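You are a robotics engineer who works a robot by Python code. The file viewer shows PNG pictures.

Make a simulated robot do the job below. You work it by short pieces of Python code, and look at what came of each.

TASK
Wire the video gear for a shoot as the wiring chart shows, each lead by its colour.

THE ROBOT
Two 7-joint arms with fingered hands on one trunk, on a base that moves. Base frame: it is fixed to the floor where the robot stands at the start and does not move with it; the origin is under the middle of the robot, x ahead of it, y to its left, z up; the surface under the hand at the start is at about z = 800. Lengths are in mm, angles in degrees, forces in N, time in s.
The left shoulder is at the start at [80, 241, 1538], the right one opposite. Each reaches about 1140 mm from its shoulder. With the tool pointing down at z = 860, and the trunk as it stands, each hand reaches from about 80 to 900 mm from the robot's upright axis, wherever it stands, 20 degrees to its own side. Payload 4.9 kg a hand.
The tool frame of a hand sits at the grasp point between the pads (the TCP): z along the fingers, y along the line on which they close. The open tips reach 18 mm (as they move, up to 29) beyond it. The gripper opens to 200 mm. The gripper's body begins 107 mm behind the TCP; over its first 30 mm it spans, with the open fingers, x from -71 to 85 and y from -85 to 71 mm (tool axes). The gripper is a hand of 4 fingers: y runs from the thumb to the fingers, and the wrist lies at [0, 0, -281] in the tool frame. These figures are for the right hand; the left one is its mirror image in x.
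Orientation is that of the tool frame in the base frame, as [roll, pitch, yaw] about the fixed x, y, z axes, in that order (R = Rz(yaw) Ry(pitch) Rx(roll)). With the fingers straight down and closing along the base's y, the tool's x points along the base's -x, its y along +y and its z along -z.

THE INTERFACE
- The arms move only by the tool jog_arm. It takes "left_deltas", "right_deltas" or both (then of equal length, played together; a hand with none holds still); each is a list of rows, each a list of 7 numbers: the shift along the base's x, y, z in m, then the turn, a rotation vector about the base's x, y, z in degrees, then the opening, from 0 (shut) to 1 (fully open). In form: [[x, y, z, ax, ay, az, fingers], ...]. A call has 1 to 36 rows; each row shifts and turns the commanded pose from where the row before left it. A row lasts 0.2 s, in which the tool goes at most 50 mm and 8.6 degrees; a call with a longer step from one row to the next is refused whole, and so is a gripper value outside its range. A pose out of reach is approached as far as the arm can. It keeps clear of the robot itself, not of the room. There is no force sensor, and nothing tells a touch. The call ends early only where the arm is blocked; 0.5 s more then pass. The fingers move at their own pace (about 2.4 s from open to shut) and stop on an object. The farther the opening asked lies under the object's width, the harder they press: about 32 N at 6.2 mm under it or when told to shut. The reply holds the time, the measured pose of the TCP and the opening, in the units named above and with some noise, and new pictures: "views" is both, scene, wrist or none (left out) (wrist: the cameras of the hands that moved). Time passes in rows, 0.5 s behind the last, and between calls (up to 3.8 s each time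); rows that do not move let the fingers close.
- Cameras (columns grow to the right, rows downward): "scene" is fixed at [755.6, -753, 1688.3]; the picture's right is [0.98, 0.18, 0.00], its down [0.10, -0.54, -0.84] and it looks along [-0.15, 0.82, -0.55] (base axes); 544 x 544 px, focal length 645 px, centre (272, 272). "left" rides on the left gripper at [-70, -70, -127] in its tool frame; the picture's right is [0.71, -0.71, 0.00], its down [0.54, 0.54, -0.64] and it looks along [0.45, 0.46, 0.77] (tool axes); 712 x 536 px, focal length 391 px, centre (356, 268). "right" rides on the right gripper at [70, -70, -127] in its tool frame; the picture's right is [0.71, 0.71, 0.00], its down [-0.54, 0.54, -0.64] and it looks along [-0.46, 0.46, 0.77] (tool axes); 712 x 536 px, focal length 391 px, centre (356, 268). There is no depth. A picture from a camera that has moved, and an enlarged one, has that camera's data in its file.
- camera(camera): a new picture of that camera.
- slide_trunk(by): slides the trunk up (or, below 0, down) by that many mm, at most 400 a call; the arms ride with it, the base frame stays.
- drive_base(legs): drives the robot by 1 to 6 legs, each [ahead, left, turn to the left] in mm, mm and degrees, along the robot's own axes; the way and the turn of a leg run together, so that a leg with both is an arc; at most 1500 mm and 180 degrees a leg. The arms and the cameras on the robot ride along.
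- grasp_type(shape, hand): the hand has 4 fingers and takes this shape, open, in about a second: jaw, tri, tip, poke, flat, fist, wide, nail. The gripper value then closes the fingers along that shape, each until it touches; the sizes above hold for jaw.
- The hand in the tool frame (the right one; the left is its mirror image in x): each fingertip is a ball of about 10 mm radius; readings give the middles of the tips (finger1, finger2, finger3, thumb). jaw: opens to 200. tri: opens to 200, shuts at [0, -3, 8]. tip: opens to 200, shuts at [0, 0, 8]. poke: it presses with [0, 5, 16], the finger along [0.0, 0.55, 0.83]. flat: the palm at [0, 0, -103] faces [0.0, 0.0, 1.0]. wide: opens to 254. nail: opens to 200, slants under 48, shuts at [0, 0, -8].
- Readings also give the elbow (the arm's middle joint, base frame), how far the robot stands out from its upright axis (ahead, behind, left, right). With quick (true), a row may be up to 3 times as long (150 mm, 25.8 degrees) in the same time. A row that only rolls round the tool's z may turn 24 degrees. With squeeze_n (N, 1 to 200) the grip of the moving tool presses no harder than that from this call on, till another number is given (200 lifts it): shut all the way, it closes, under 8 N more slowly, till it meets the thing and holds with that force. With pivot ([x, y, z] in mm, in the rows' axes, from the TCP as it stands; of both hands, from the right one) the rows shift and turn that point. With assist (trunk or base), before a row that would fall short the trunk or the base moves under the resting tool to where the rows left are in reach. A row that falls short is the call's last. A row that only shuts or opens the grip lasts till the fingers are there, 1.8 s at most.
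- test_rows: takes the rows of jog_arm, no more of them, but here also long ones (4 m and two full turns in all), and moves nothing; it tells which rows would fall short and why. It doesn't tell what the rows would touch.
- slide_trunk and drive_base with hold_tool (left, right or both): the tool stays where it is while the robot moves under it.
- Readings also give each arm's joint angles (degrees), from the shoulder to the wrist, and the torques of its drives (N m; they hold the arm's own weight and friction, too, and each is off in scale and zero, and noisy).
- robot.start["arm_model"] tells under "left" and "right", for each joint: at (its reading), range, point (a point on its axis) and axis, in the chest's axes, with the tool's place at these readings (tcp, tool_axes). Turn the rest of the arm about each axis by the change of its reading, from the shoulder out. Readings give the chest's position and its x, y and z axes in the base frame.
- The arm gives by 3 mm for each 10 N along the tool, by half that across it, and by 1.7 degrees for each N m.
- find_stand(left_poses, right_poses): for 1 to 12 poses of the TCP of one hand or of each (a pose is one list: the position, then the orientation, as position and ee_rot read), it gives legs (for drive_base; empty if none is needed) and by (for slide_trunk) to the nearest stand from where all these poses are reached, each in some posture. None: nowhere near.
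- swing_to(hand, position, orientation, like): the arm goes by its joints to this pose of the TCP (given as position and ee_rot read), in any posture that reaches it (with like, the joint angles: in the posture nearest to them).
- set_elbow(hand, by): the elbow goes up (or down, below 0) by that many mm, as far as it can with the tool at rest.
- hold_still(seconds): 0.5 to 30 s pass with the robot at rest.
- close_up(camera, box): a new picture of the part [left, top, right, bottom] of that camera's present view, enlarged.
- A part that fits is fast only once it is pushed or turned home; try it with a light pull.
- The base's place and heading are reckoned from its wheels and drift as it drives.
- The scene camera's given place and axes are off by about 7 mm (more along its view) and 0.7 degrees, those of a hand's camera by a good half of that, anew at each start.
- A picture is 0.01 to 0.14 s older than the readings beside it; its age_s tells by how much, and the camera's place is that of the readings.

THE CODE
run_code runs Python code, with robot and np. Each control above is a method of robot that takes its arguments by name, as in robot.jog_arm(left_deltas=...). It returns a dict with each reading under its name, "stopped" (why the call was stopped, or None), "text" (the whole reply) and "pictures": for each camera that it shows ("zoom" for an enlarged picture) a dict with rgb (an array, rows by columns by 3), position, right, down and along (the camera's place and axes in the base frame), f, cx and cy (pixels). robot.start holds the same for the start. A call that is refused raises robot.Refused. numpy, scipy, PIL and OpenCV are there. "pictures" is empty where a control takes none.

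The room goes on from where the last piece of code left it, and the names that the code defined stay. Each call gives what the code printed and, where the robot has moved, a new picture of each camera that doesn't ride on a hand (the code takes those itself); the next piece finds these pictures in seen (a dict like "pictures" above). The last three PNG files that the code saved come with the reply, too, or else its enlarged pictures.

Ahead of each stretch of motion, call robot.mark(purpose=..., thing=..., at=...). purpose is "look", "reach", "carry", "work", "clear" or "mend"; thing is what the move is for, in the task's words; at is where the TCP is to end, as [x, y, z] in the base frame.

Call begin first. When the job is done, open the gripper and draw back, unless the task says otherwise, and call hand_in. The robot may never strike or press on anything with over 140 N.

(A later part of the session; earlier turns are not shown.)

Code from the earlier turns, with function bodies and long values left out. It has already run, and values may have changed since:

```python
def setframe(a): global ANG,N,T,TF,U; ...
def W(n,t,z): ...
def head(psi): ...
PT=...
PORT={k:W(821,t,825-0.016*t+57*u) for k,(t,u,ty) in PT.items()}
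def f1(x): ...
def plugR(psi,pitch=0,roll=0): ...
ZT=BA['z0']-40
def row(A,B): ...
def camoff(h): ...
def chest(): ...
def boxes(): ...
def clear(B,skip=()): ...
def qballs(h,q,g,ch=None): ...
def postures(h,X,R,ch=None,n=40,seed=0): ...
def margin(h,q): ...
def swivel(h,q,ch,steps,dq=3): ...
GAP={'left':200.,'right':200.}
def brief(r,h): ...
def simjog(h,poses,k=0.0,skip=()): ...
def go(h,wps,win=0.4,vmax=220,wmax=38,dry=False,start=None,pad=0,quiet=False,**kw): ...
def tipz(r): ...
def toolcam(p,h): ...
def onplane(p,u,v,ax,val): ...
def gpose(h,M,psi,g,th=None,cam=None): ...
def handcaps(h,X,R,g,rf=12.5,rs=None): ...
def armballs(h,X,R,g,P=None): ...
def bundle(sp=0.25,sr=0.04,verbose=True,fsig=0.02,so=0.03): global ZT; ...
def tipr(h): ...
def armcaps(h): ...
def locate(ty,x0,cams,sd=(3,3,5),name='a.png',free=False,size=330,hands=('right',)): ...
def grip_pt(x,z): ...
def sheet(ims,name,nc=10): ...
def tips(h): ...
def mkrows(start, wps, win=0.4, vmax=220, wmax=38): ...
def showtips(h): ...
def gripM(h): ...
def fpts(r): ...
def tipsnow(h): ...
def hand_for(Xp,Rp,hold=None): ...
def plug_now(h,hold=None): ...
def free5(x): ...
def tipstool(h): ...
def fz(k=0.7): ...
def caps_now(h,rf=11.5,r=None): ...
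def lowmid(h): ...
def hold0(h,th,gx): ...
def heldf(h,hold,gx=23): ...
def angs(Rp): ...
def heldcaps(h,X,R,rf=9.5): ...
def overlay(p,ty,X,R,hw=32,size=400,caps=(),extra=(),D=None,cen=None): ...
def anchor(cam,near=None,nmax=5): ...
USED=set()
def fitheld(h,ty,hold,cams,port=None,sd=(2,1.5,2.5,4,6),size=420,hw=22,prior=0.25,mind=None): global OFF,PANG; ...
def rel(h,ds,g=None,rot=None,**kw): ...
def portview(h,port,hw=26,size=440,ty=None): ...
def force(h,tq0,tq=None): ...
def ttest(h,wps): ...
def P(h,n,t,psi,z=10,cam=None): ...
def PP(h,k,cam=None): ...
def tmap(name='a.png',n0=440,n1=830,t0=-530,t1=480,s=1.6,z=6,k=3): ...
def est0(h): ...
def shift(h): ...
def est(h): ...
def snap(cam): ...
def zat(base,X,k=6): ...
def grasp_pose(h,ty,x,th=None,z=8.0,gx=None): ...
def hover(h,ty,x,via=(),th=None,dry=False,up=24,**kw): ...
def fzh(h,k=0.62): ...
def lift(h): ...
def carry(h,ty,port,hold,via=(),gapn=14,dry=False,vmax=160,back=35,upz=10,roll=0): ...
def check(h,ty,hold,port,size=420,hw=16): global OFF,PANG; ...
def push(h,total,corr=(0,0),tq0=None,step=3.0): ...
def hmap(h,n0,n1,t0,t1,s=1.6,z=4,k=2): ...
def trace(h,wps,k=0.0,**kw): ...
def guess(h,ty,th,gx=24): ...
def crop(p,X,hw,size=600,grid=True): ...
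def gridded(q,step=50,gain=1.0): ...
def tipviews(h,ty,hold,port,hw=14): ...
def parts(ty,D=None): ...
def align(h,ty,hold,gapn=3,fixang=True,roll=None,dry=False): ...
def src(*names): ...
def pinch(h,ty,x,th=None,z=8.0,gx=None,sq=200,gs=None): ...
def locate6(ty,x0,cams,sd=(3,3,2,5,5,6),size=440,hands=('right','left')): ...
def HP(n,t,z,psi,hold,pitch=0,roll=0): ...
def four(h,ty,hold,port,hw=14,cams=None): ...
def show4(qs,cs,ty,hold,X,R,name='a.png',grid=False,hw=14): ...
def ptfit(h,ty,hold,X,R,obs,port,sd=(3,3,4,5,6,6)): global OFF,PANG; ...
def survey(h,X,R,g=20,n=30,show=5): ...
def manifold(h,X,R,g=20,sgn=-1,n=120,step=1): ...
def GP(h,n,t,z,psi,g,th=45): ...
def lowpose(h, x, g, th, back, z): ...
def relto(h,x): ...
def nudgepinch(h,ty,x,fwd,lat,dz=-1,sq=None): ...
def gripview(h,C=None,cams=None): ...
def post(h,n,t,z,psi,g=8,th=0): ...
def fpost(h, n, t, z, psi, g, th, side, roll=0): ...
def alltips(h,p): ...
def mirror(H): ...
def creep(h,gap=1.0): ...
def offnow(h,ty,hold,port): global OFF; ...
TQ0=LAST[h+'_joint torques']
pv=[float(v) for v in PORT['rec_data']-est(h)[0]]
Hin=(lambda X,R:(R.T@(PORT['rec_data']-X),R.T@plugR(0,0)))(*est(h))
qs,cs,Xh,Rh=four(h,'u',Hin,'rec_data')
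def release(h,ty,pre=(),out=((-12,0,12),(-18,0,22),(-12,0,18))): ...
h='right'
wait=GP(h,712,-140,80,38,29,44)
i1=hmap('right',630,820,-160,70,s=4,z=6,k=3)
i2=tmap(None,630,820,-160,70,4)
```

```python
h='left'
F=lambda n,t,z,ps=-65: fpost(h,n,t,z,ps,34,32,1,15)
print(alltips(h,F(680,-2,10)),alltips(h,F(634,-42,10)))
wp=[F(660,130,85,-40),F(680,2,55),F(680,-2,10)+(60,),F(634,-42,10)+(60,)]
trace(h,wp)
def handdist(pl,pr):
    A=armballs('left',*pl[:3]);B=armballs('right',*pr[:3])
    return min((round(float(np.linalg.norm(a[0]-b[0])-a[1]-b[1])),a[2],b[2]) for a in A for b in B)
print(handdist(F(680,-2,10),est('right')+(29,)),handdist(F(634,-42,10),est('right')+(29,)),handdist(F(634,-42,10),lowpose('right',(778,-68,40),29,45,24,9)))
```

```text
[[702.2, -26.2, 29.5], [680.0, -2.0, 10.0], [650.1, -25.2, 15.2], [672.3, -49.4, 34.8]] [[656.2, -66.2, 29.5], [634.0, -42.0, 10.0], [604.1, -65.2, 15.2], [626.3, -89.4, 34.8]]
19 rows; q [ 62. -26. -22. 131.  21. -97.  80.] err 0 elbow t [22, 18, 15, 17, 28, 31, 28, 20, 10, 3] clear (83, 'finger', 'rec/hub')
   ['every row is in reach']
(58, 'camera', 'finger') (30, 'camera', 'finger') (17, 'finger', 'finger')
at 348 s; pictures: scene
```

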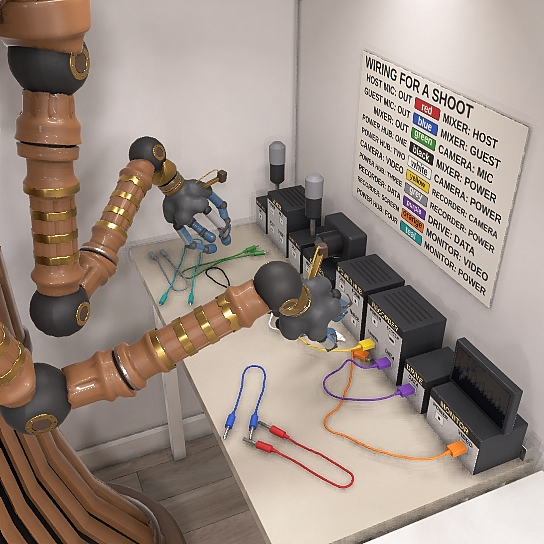

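```python
F=lambda n,t,z,ps=-55: fpost(h,n,t,z,ps,24,39,1,15)
print(alltips(h,F(680,-2,10)),handdist(F(632,-32,10),est('right')+(29,)),handdist(F(632,-32,10),lowpose('right',(778,-68,40),29,45,24,9)))
wp=[F(660,130,85,-35),F(679,2,55),F(679,-2,10)+(60,)]
robot.mark(purpose='reach',thing='white lead bend',at=[float(v) for v in F(679,-2,10)[0]])
r=go(h,wp);i0=fzh(h,0.9)
if not r['stopped']:
    robot.mark(purpose='work',thing='white lead, pulled off the hub',at=[float(v) for v in F(634,-30,10)[0]])
    r=go(h,[F(634,-30,10)+(50,)],win=0.2)
sheet([i0,fzh(h,0.9)],'a.png');sheet([hmap('right',630,820,-160,70,s=4,z=6,k=3),snap('right')['rgb']],'b.png')
```

```text
[[700.0, -16.5, 28.9], [680.0, -2.0, 10.0], [659.0, -24.4, 15.1], [679.0, -38.9, 34.0]] (56, 'finger', 'finger') (33, 'finger', 'finger')
left t 351.2 stop None gap 23.7 q [ 70. -25. -19. 128.  30. -92.  80.] elb [184. -12. 986.] tq [-1.61, -0.26, -4.41, 13.77, 1.19, 0.38, 0.17]
  err [-2.0, -0.1, -0.2] [-0.1 -0.1  0.2]
left t 353.1 stop None gap 24.3 q [ 70. -32. -20. 132.  28. -90.  76.] elb [ 141.  -42. 1010.] tq [-4.58, -10.65, -6.79, 10.06, 1.54, -2.32, 0.45]
  err [4.6, 4.1, 1.5] [ 0.2 -0.7 -0.3]
at 353 s; pictures: scene, a.png, b.png
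```

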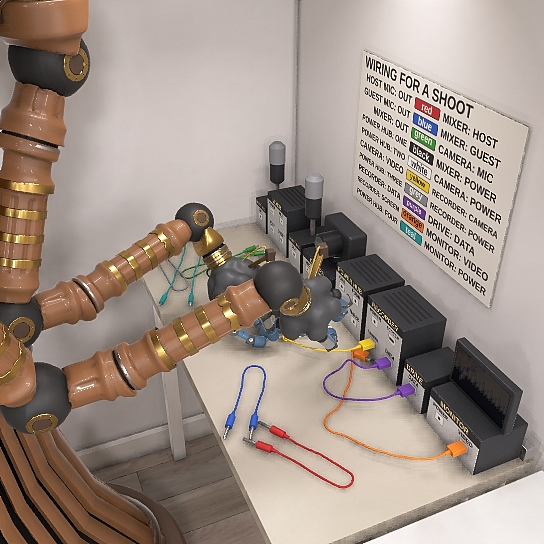

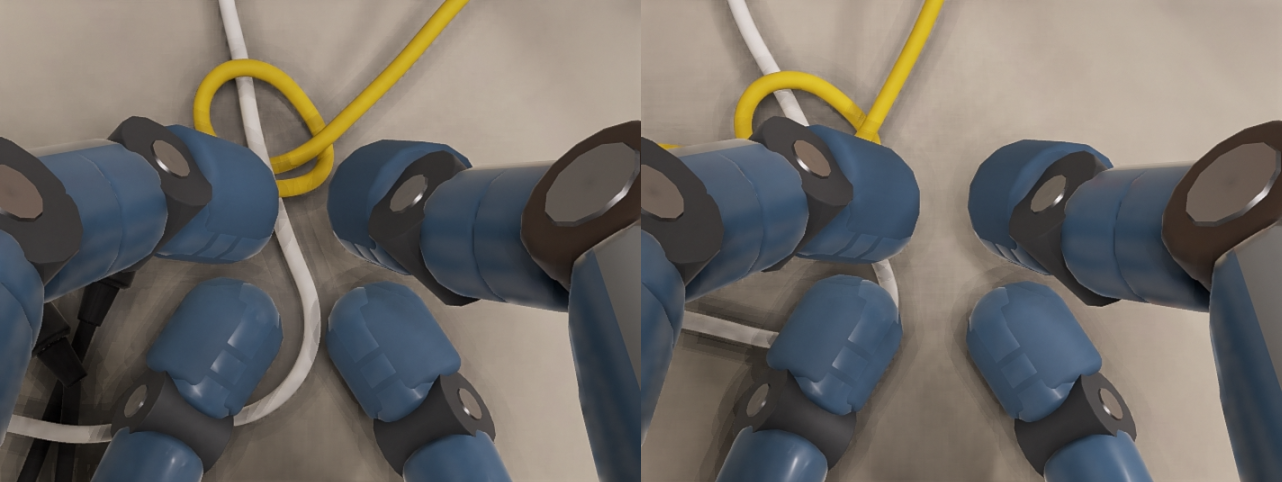

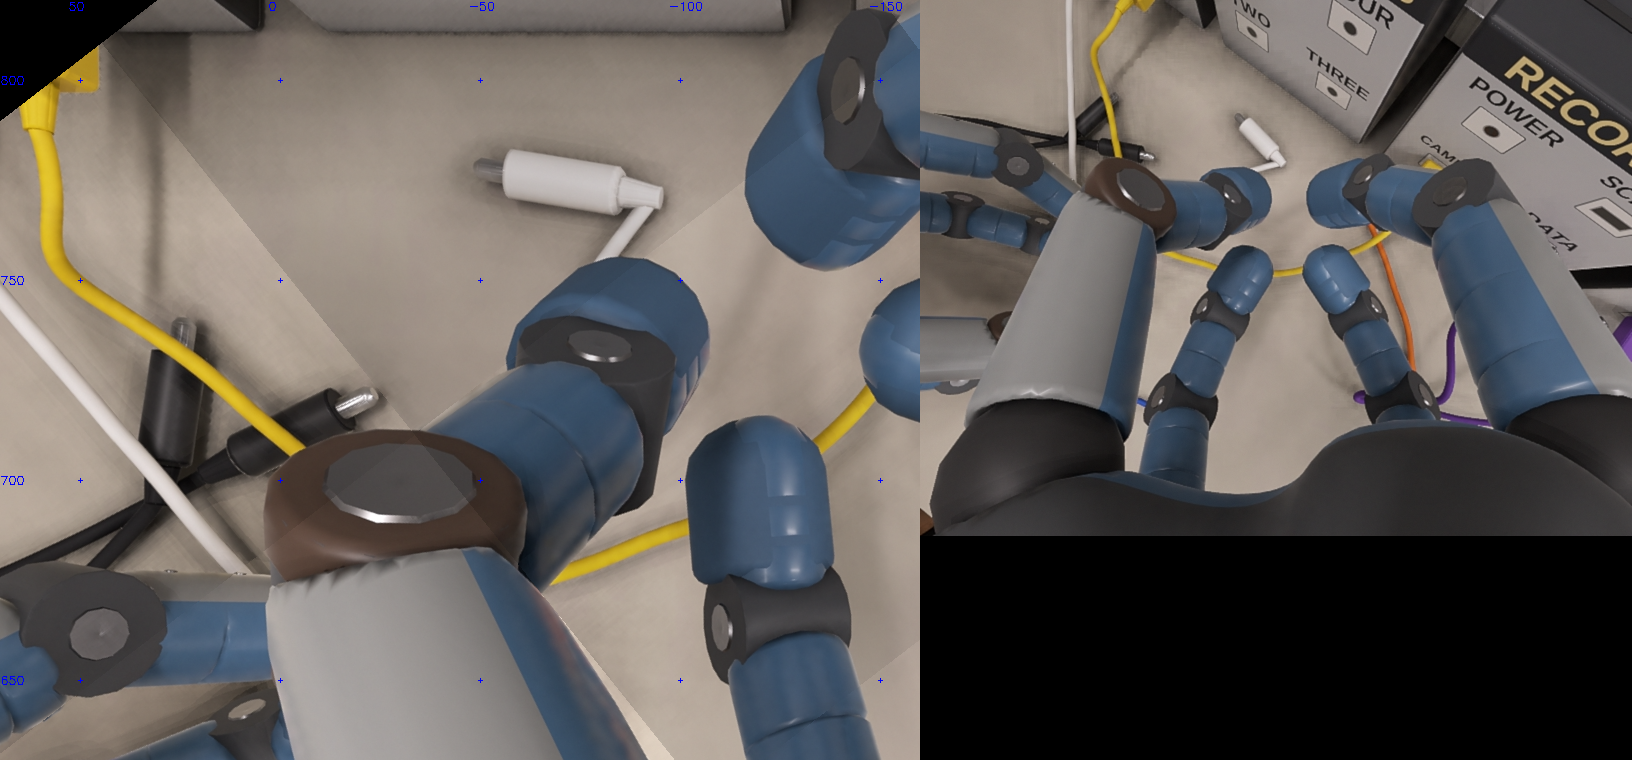

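```python
robot.mark(purpose='mend',thing='white lead bend',at=[float(v) for v in est(h)[0]+W(3,2,1)])
rel(h,[[4,3.5,1],[3,2.5,0.5]]);showtips(h)
def scenecheck(port,hw=26,size=440):
    b=snap('scene');p=zat(b,PORT[port]-N*10,6)
    return overlay(p,PT[port][2],PORT[port],plugR(0),hw=hw,size=size,cen=PORT[port]-N*10)
b=snap('left');p=zat(b,PORT['cam_power']-N*10,3)
sheet([scenecheck('cam_power'),scenecheck('cam_video'),b['rgb']],'a.png')
```

```text
left t 354.0 stop None gap 24.0 tq [-2.87, -8.01, -5.82, 11.79, 1.7, -1.51, 0.4] 
  tips [[-21.3, -0.6, 7.4], [3.1, 21.2, 8.3], [20.6, 0.1, 7.1], [-0.1, -22.2, 8.6]]
  tips [[-21.3, -0.6, 7.4], [3.1, 21.2, 8.3], [20.6, 0.1, 7.1], [-0.1, -22.2, 8.6]] 
  in table frame [[663.5, -37.3, 32.4], [641.8, -23.7, 11.9], [624.4, -43.8, 18.7], [643.5, -59.7, 36.4]]
at 354 s; pictures: scene, a.png
```

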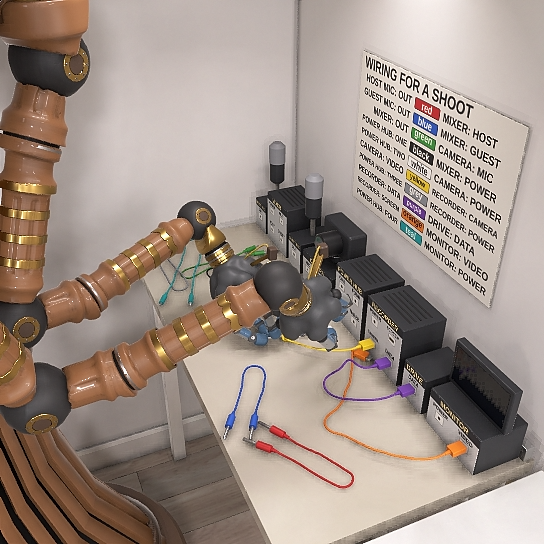

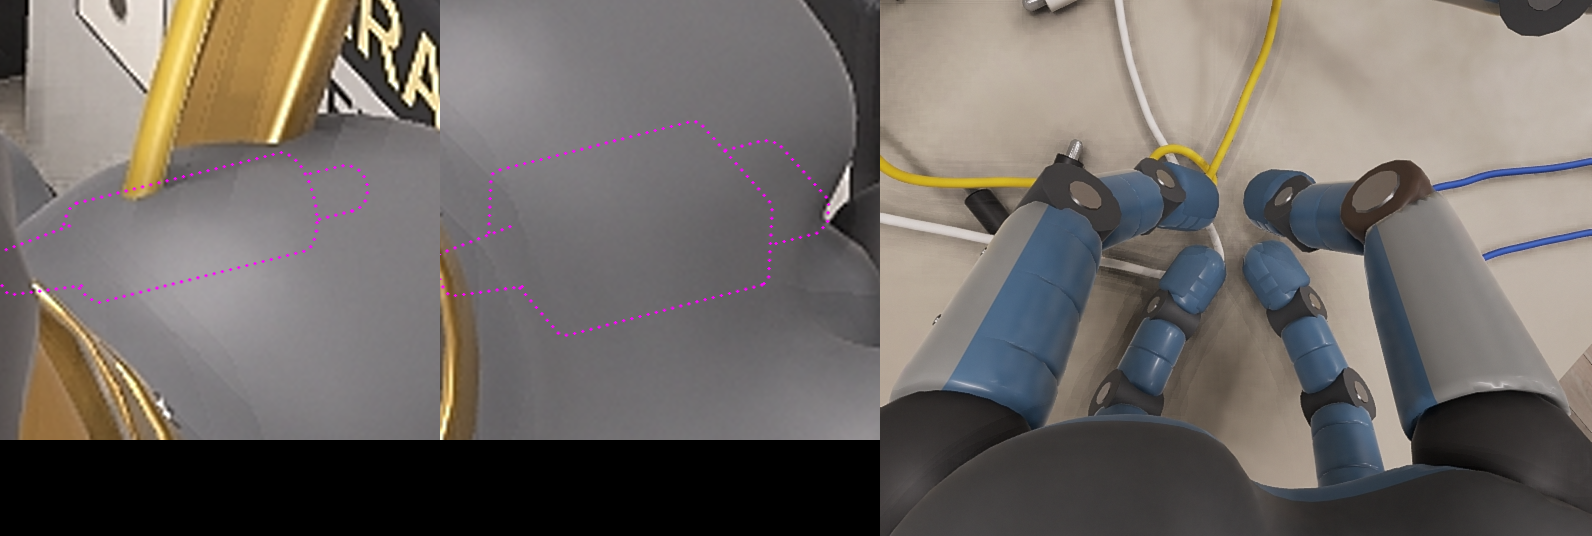

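```python
robot.mark(purpose='work',thing='white lead, pulled off the hub',at=[float(v) for v in est(h)[0]+W(-14,26,0)])
rel(h,[[-4,9,0.5],[-5,9,0],[-5,8,0]]);showtips(h)
sheet([hmap('right',630,820,-160,70,s=4,z=6,k=3),snap('left')['rgb']],'b.png')
```

```text
left t 355.1 stop None gap 24.0 tq [-1.83, -5.13, -4.65, 12.6, 1.29, -0.76, 0.35] 
  tips [[-21.3, -0.6, 7.4], [1.8, 21.2, 7.1], [20.6, 0.1, 7.1], [-0.1, -22.2, 8.6]]
  tips [[-21.3, -0.6, 7.4], [1.8, 21.2, 7.1], [20.6, 0.1, 7.1], [-0.1, -22.2, 8.6]] 
  in table frame [[647.6, -11.6, 32.0], [626.7, 2.8, 12.9], [608.5, -18.1, 18.4], [627.6, -33.9, 36.1]]
at 355 s; pictures: scene, b.png
```

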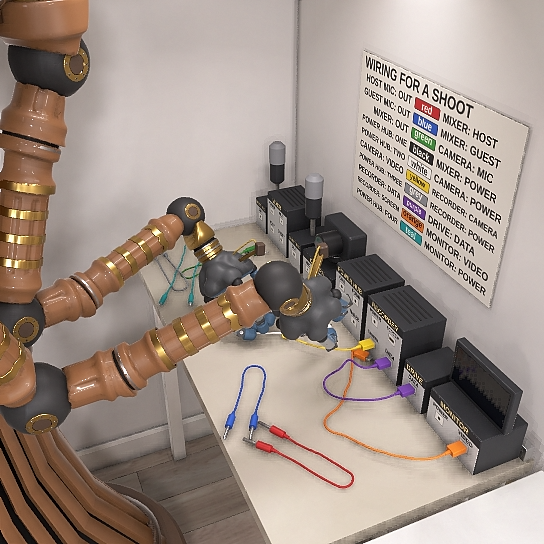

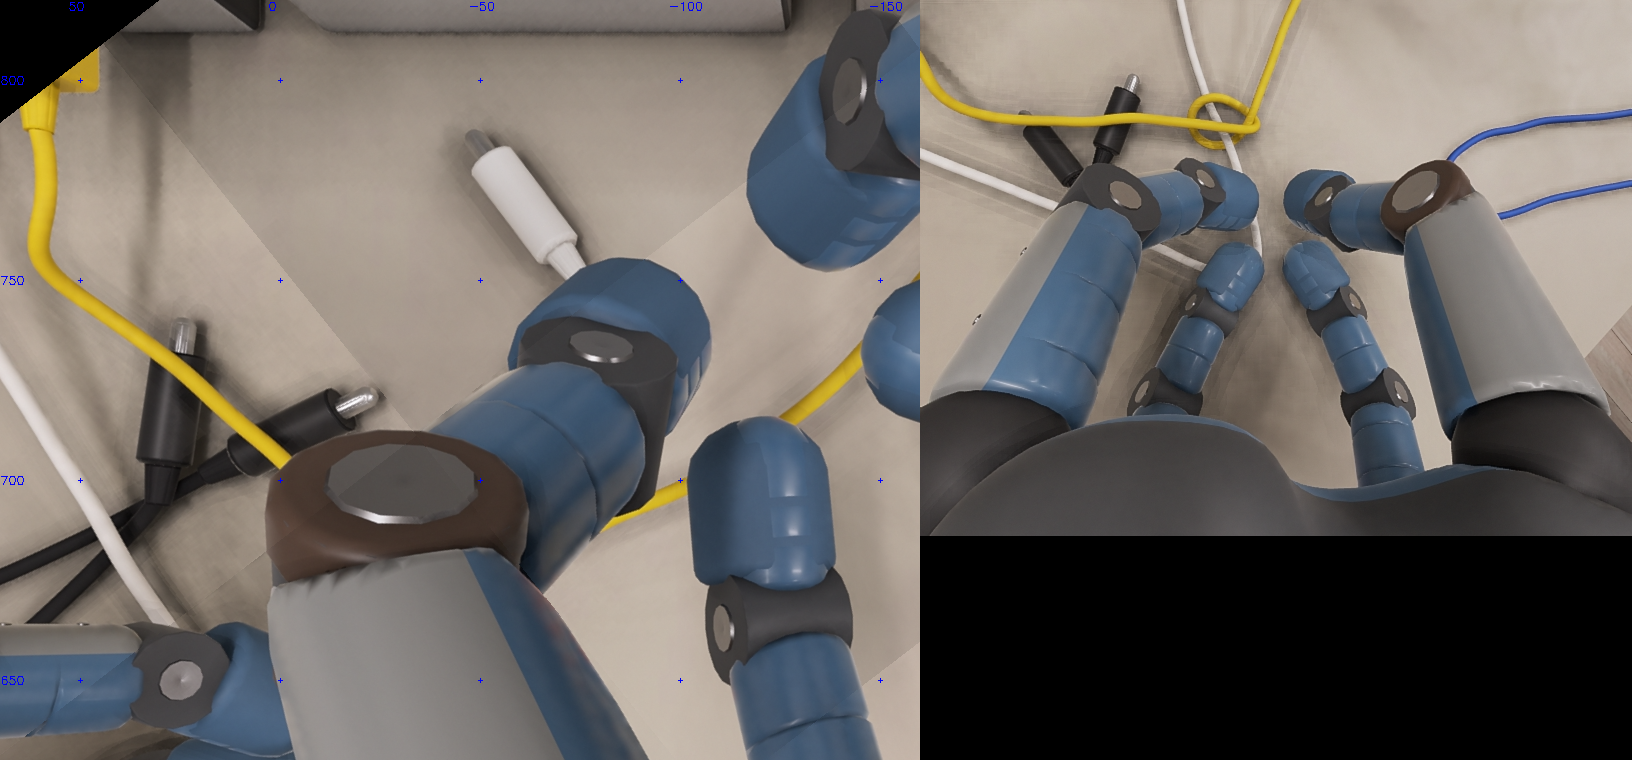

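```python
h='right'
xw=(780,-53,36)
X1,R1=grasp_pose(h,'b',xw,45)
print(clear(armballs(h,X1,R1,29),('table',)),handdist(est('left')+(24,),(X1,R1,29)))
robot.mark(purpose='reach',thing='white lead, free plug',at=[float(v) for v in X1])
go(h,[(X1+U*48-head(36)*12,R1,29),(X1+U*24,R1,29,70)])
xw,ims=locate('b',xw,['right'],name=None,hands=('right',),size=450);sheet(ims+[fzh(h,0.9)],'a.png')
```

```text
(16, 'finger', 'row') (45, 'finger', 'palm')
right t 356.6 stop None gap 29.4 q [-77.  21.  41.  86.  13. -64.  97.] elb [ 187. -202.  999.] tq [0.06, 26.2, -2.69, 19.8, 1.27, 0.99, 0.03]
  err [1.1, -0.5, -1.0] [ 0.3 -0.3  0.1]
plug [780.1, -51.8, 37.1] 0.78
at 357 s; pictures: scene, a.png
```

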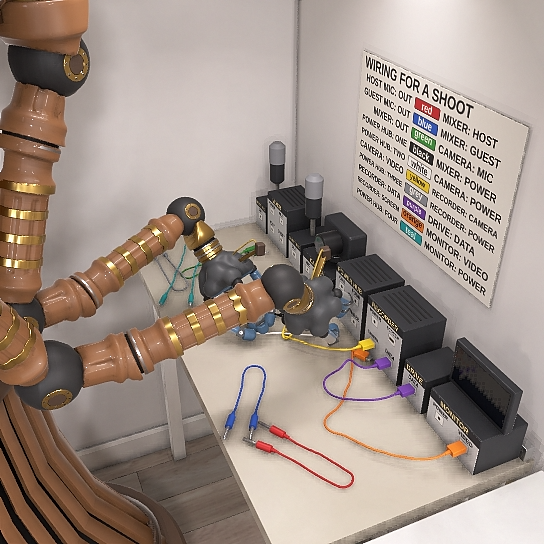

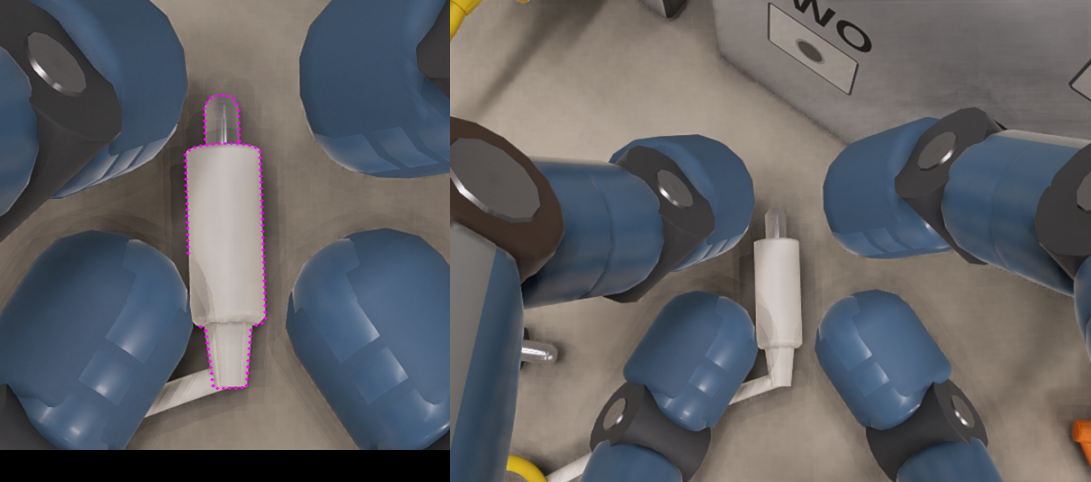

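```python
ims=pinch(h,'b',xw,45,gx=22.5)
sheet(ims+[zat(snap(h),est(h)[0]+est(h)[1]@lowmid(h),3)['rgb']],'a.png')
```

```text
down [[769.6, -81.2, 11.2], [749.2, -53.3, 10.7]] [0.34, 25.18, -3.12, 16.42, 1.01, 0.62, 0.03] [-0.9, -0.8, 4.7]
right t 358.9 stop None gap 17.6 tq [0.12, 26.52, -2.79, 20.05, 1.31, 1.01, 0.06] 
  tips [[8.2, -0.5, 1.8], [2.6, 12.5, 3.4], [-11.7, -3.6, 4.4], [0.6, -10.1, 3.6]]
  shut [[768.2, -74.3, 14.7], [756.5, -56.1, 14.9]]
at 361 s; pictures: scene, a.png
```

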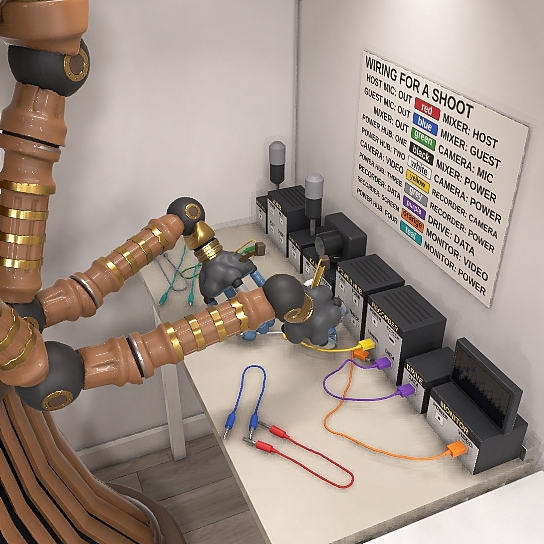

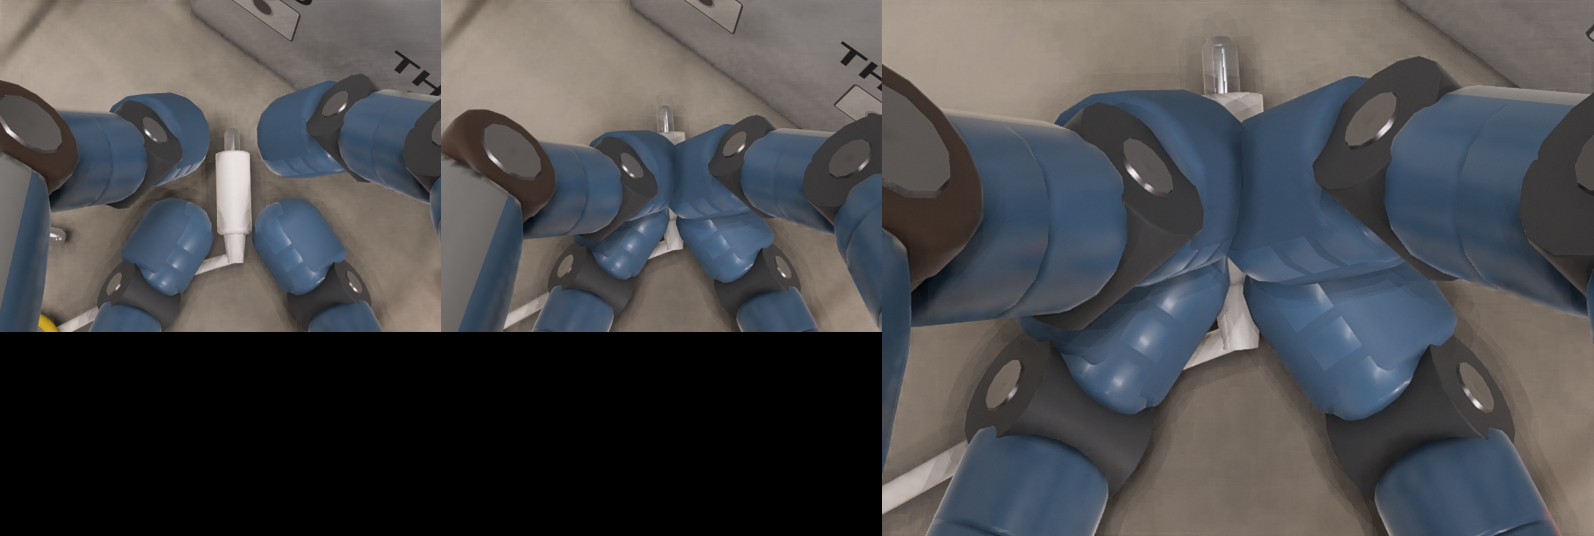

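```python
h='left'
xg,ig=locate('m',(771,298,-6),['scene'],name=None,hands=())
X,R=est(h)
X1,R1=grasp_pose(h,'m',xg,45)
wp=[(X+W(5,0,4),R,24,30),(X+W(5,5,50),R,24,120),GP(h,690,180,90,-25,29),(X1+U*55-head(xg[2])*10,R1,29),(X1+U*28,R1,29,80)]
trace(h,wp)
robot.mark(purpose='reach',thing='green lead plug',at=[float(v) for v in X1])
go(h,wp)
xg,ims=locate('m',xg,['left'],name=None,hands=('left',),size=450);sheet(ims+[fzh(h,0.9)]+ig,'a.png')
```

```text
plug [770.5, 296.7, 5.2] 0.42
16 rows; q [ 86. -18. -13. 124.  23. -70.  98.] err 0 elbow t [-37, -35, -30, -23, -9, -2, 1, 7, 8] clear (36, 'finger', 'mixer')
   ['every row is in reach']
left t 369.5 stop None gap 29.1 q [ 86. -18. -12. 125.  22. -70.  98.] elb [250.   6. 969.] tq [-1.38, 5.89, -3.06, 15.48, 1.08, 1.32, 0.12]
  err [0.1, -0.0, 0.9] [-0.   0.2  0.4]
plug [771.9, 301.4, -1.4] 0.51
at 372 s; pictures: scene, a.png
```

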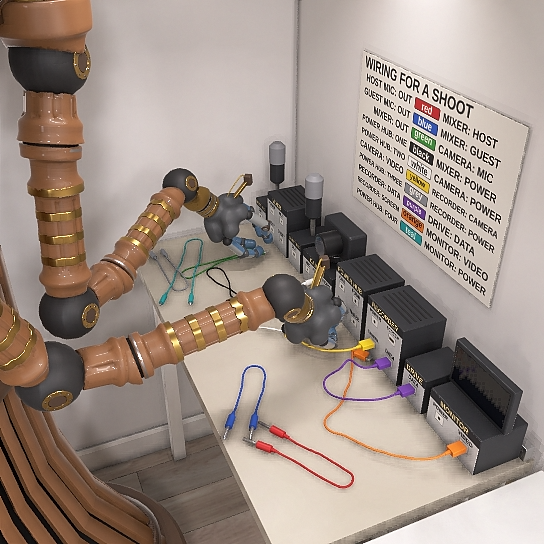

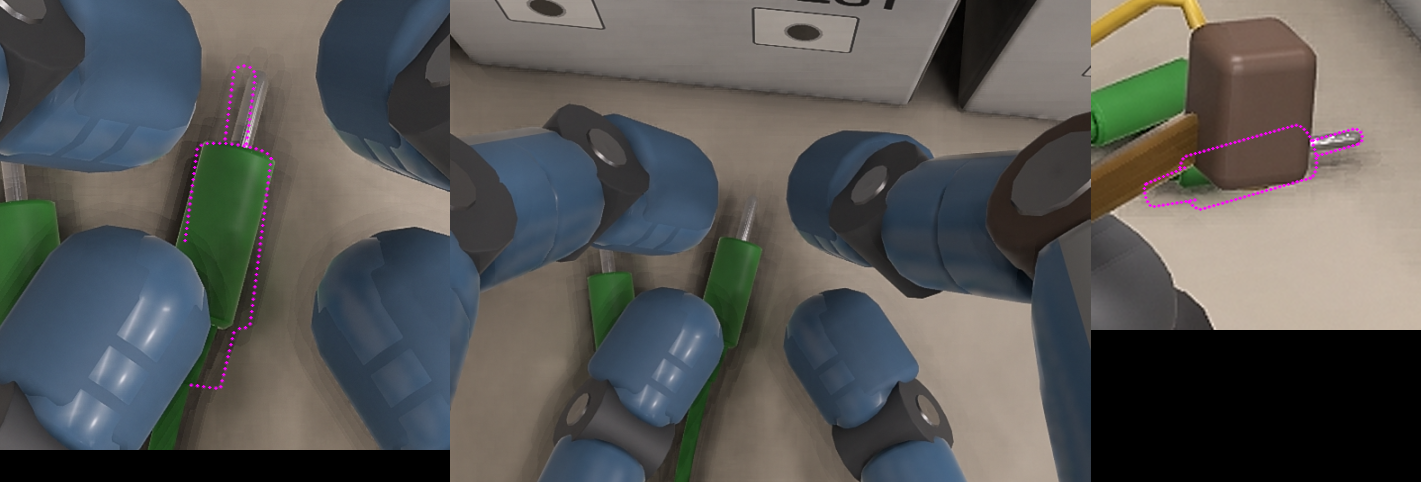

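```python
h='right'
Hw=guess(h,'b',45,22.5);X,R=est(h);print(f1((X+R@Hw[0])@TF-[0,0,ZT]),angs(R@Hw[1]))
Xt,Rt=hand_for(PORT['hub2']-N*25,plugR(0),Hw)
robot.mark(purpose='carry',thing='white lead plug',at=[float(v) for v in Xt])
r=go(h,[(X+U*18-N*4,R,6,50),(Xt-N*12+U*3,Rt,6,80),(Xt,Rt,6,50)],win=0.3);print(r['right_fingertips'])
qs,cs,Xh,Rh=four(h,'b',Hw,'hub2');show4(qs,cs,'b',Hw,Xh,Rh,grid=True)
```

```text
[780.7, -51.4, 8.7] [36.9, -0.3, -0.2]
right t 377.3 stop None gap 10.3 q [-92.  24.  43.  84. -28. -58. 151.] elb [ 167. -147. 1012.] tq [0.76, 27.9, -3.89, 19.07, -0.32, 1.2, 0.0]
  err [0.2, -1.1, 1.3] [-0.1 -0.1  0.1]
[[11.6, 0.4, 7.2], [-0.8, 13.6, 6.5], [-14.6, -0.1, 6.7], [0.5, -13.2, 8.6]]
at 378 s; pictures: scene, a.png
```

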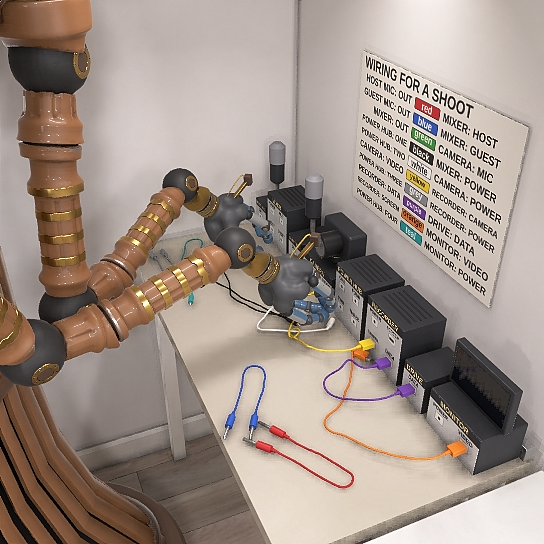

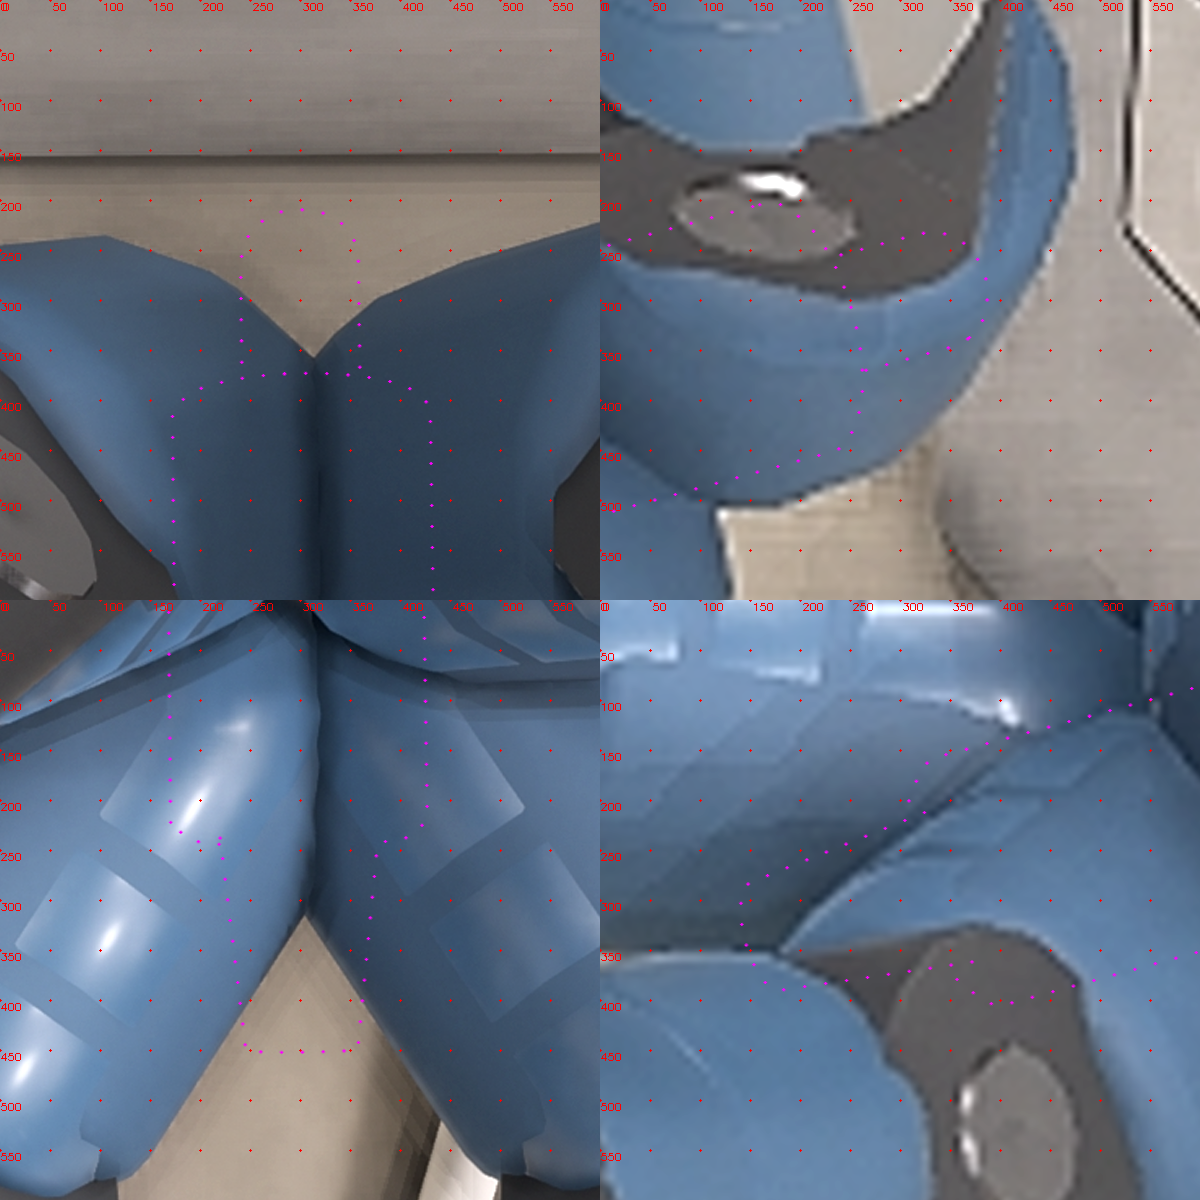

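```python
wait=GP(h,735,-95,70,30,29,44)
robot.mark(purpose='mend',thing='white lead plug',at=[float(v) for v in wait[0]])
sheet([snap('right')['rgb'],zat(snap('scene'),W(750,-60,ZT),5)['rgb']],'b.png')
```

```text
at 378 s; pictures: b.png
```

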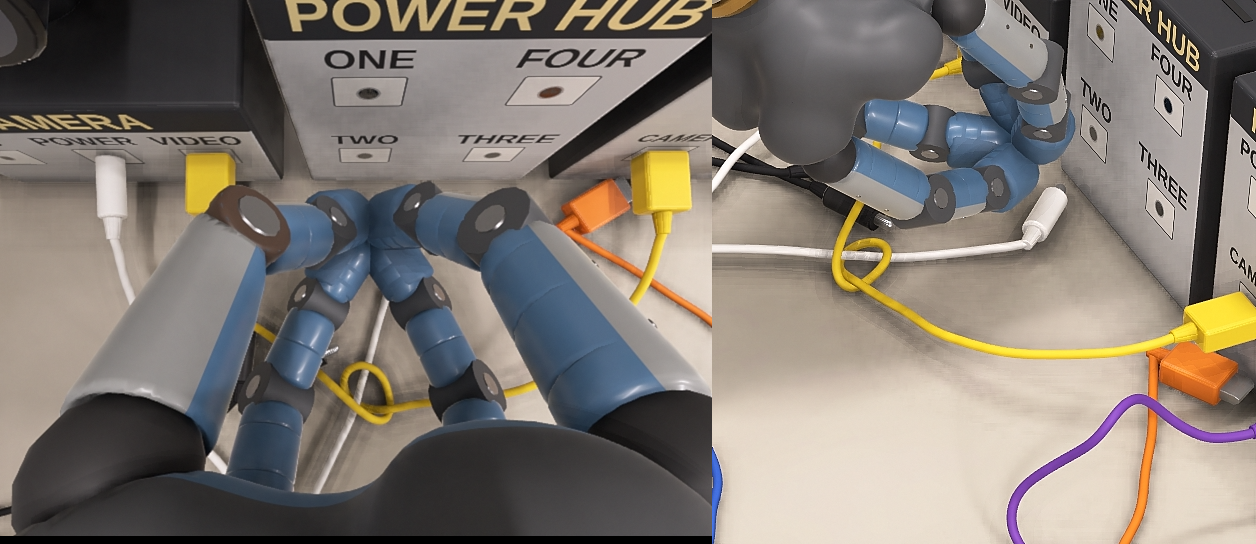

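```python
xw,ims=locate('b',(797,-35,22),['scene'],sd=(6,6,10),name=None,hands=('right',),size=450)
sheet(ims+portview(h,'cam_power'),'a.png')
for ps in (xw[2],10):
    X1,R1=grasp_pose(h,'b',(xw[0],xw[1],ps),44);print(clear(armballs(h,X1,R1,28),('table',)),alltips(h,(X1,R1,28)))
tmap('m.png',560,830,-200,130,3.4);print([fpts(r) for r in (13,24)])
```

```text
plug [799.2, -32.3, 42.2] 0.73
(-6, 'finger', 'rec/hub') [[809.3, -46.1, 28.4], [791.2, -62.5, 4.8], [768.4, -37.4, 4.8], [786.4, -21.0, 28.4]]
(6, 'finger', 'rec/hub') [[800.3, -49.3, 28.4], [776.3, -53.6, 4.8], [770.4, -20.1, 4.8], [794.4, -15.9, 28.4]]
[[(13, 8), (np.float64(30.309090909090912), np.float64(-15.454545454545455)), (np.float64(51.09090909090909), np.float64(-49.45454545454545)), (55, -112)], [(24, 8), (np.float64(40.50909090909091), np.float64(-13.954545454545455)), (np.float64(59.59090909090909), np.float64(-47.95454545454545)), (55, -112)]]
at 378 s; pictures: scene, a.png, m.png
```

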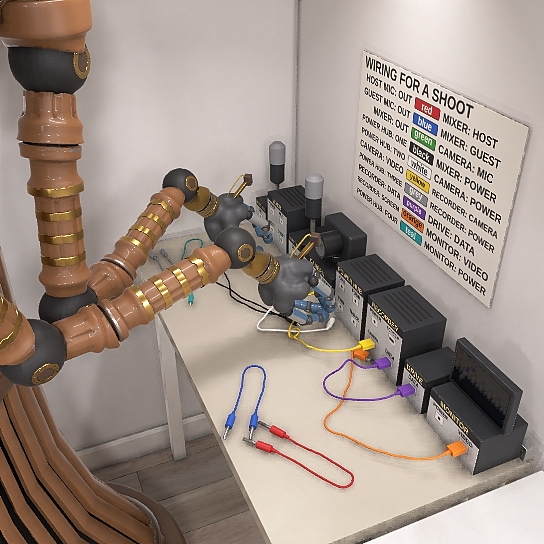

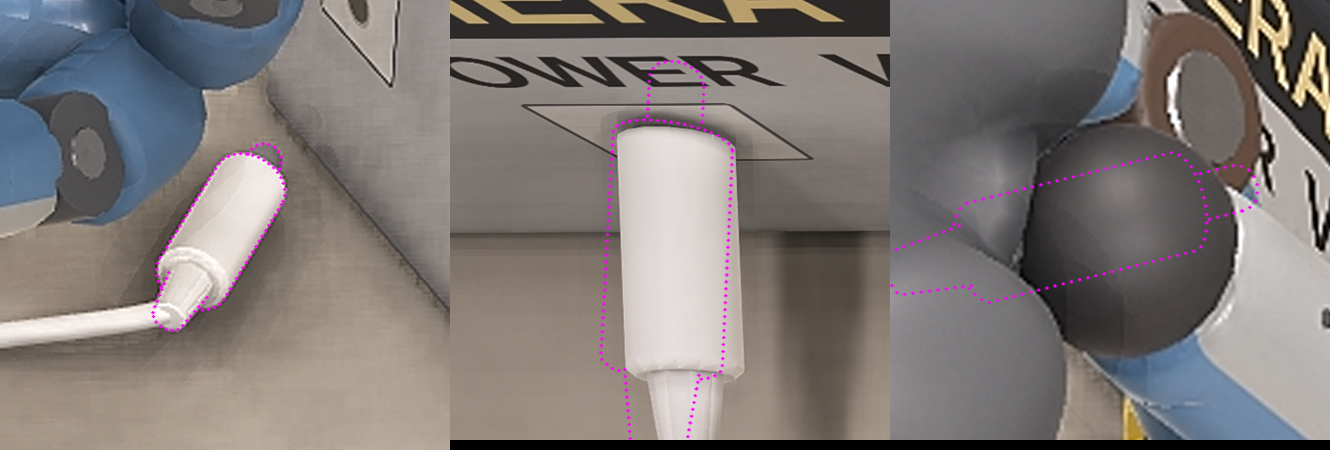

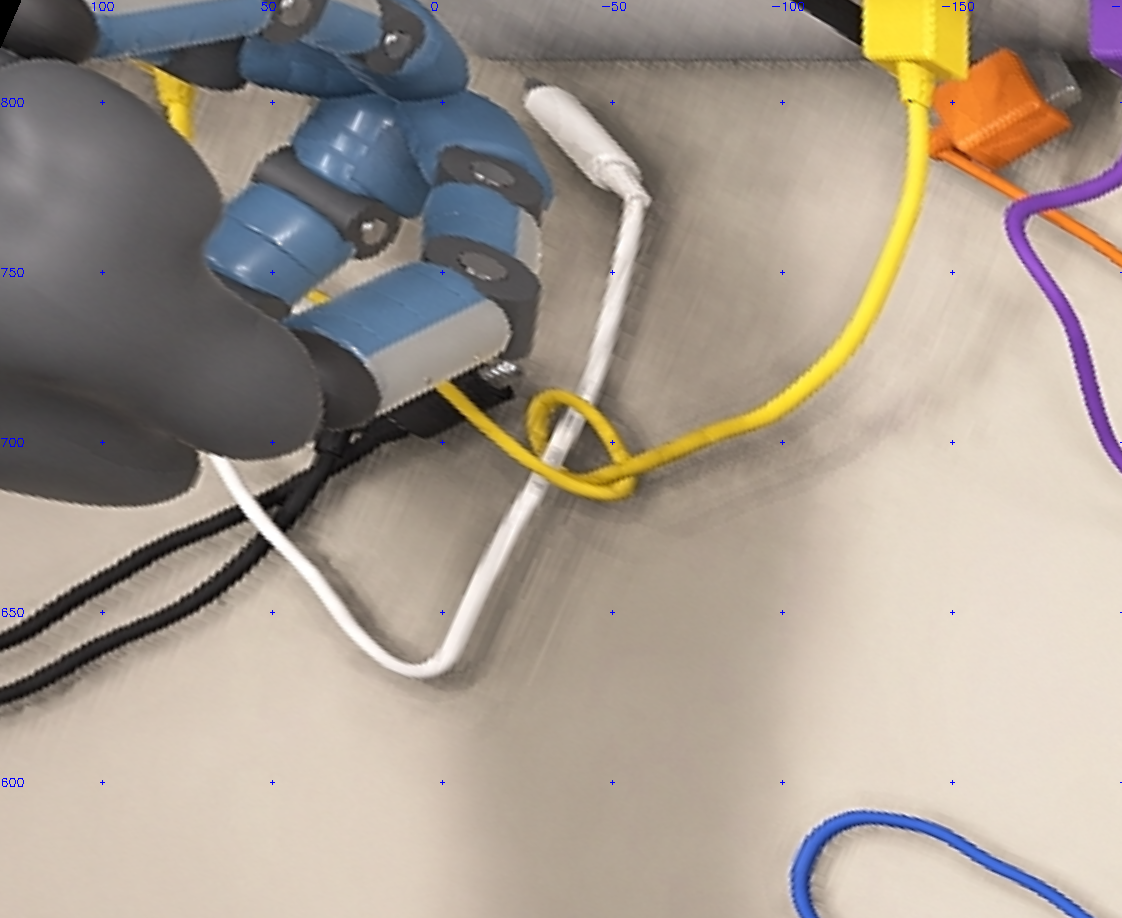

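```python
wait=GP(h,715,-125,75,18,28,44)
robot.mark(purpose='clear',thing='white lead plug',at=[float(v) for v in wait[0]])
go(h,[wait])
h='left'
xg,ims=locate('m',(771,299.5,-6),['left'],sd=(2,2,4),name=None,hands=('left',),size=450)
xg2,ims2=locate('m',(762,333,15),['left'],sd=(3,3,5),name=None,hands=('left',),size=450)
sheet(ims+ims2+[hmap('left',690,800,260,360,s=4.5,z=6,k=3)],'a.png');showtips(h)
```

```text
right t 379.1 stop None gap 27.8 q [-85.  13.  43. 103.   0. -69. 122.] elb [ 136. -226.  980.] tq [1.02, 21.68, -1.95, 19.63, 0.69, 1.09, 0.02]
  err [0.4, 1.7, -0.1] [ 0.1 -0.   0.3]
plug [771.7, 300.6, -8.8] 0.77
plug [764.8, 336.1, 13.4] 0.71
  tips [[-23.5, -0.1, 7.8], [0.1, 23.8, 8.2], [24.3, -0.1, 6.9], [0.0, -24.9, 7.9]] 
  in table frame [[766.4, 313.2, 57.5], [742.9, 311.2, 33.5], [745.1, 277.2, 34.3], [770.4, 279.3, 58.0]]
at 379 s; pictures: scene, a.png
```

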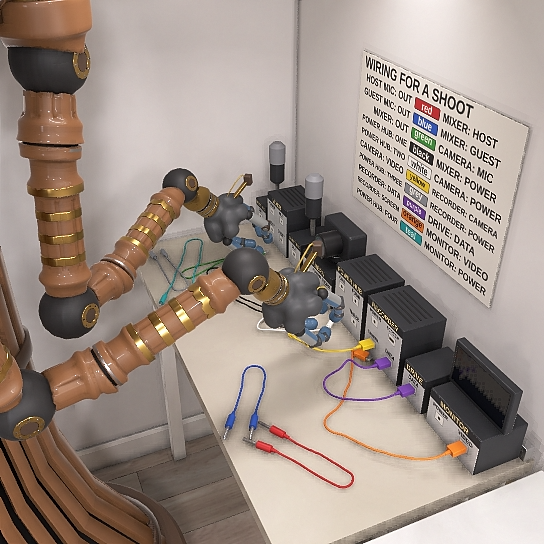

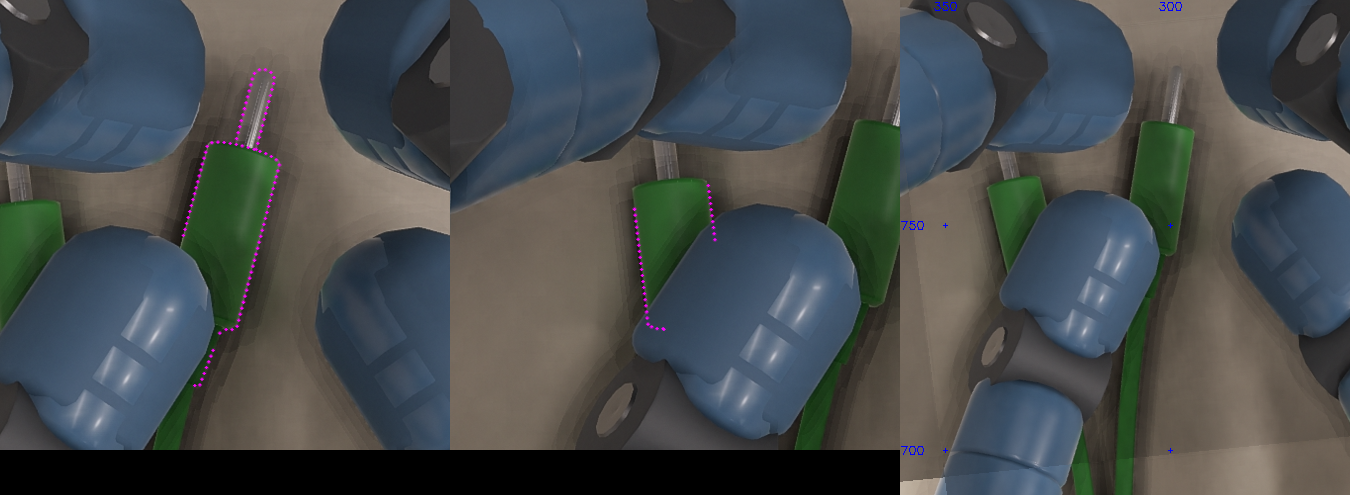

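```python
P1=fpost(h,757,319,10.5,10,30,25,1);P2=fpost(h,749,335,11,6,56,27,1);P3=lowpose(h,xg,28,43,26,12.5)
for p in (P1,P2,P3): print(alltips(h,p),clear(armballs(h,*p),('table',)))
wp=[(P1[0]+U*22,P1[1],30),P1+(45,),P2+(35,),(P3[0]+U*1,P3[1],28,45)]
trace(h,wp,win=0.2)
```

```text
[[788.6, 324.6, 25.4], [757.0, 319.0, 10.5], [763.1, 284.2, 10.5], [794.7, 289.7, 25.4]] (8, 'finger', 'mixer')
[[796.6, 340.0, 35.4], [749.0, 335.0, 11.0], [754.6, 281.6, 11.0], [802.2, 286.6, 35.4]] (3, 'finger', 'row')
[[773.1, 317.5, 35.6], [748.6, 321.3, 12.5], [743.4, 287.8, 12.5], [767.9, 284.0, 35.6]] (33, 'finger', 'mixer')
11 rows; q [ 89. -12. -11. 117.  32. -79.  83.] err 0 elbow t [9, 49, 89, 85, 74, 48] clear (2, 'finger', 'row')
   ['every row is in reach']
at 379 s; pictures: scene
```

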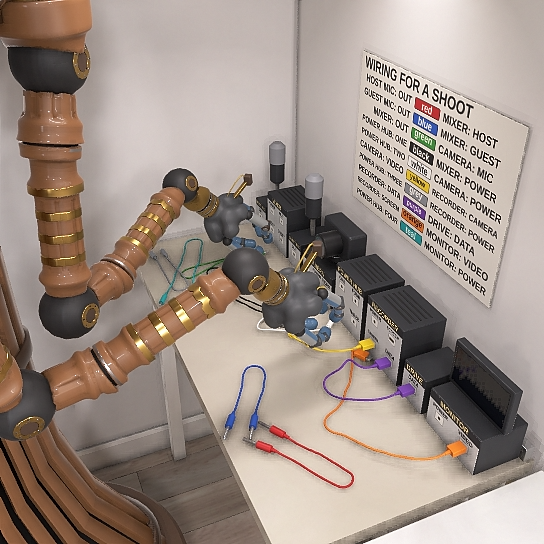

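```python
P1=fpost(h,754,319.5,10.5,7,30,27,1);P2=fpost(h,744,335,11,1,52,32,1);P2b=lowpose(h,xg,52,41,33,11.5);P3=lowpose(h,xg,28,43,26,13)
for p in (P1,P2,P2b,P3): print(alltips(h,p),clear(armballs(h,*p),('table',)))
wp=[(P1[0]+U*22,P1[1],30),P1+(45,),P2+(35,),P2b+(45,),P3+(30,)]
go(h,wp,win=0.2)
xg,ims=locate('m',xg,['left'],sd=(3,3,6),name=None,hands=('left',),size=450);print(relto(h,xg));sheet(ims+[fzh(h,0.9)],'a.png')
```

```text
[[785.3, 323.3, 26.6], [754.0, 319.5, 10.5], [758.3, 284.4, 10.5], [789.6, 288.2, 26.6]] (15, 'finger', 'mixer')
[[787.2, 335.8, 38.0], [744.0, 335.0, 11.0], [744.9, 284.1, 11.0], [788.1, 284.8, 38.0]] (18, 'finger', 'mixer')
[[780.9, 324.9, 44.9], [743.0, 330.8, 11.5], [735.2, 280.4, 11.5], [773.1, 274.6, 44.9]] (25, 'finger', 'row')
[[773.1, 317.5, 36.1], [748.6, 321.3, 13.0], [743.4, 287.8, 13.0], [767.9, 284.0, 36.1]] (33, 'finger', 'mixer')
left t 381.6 stop None gap 30.6 q [ 87. -12.  -9. 119.  32. -80.  83.] elb [271.  41. 962.] tq [-1.14, 6.33, -3.01, 11.4, 0.75, 0.28, 0.27]
  err [-0.6, -1.2, 2.4] [0.3 0.1 0. ]
plug [771.3, 301.1, -8.7] 0.64
[[-24.1, 15.3, 19.3], [-27.0, -20.2, 13.5]]
at 382 s; pictures: scene, a.png
```

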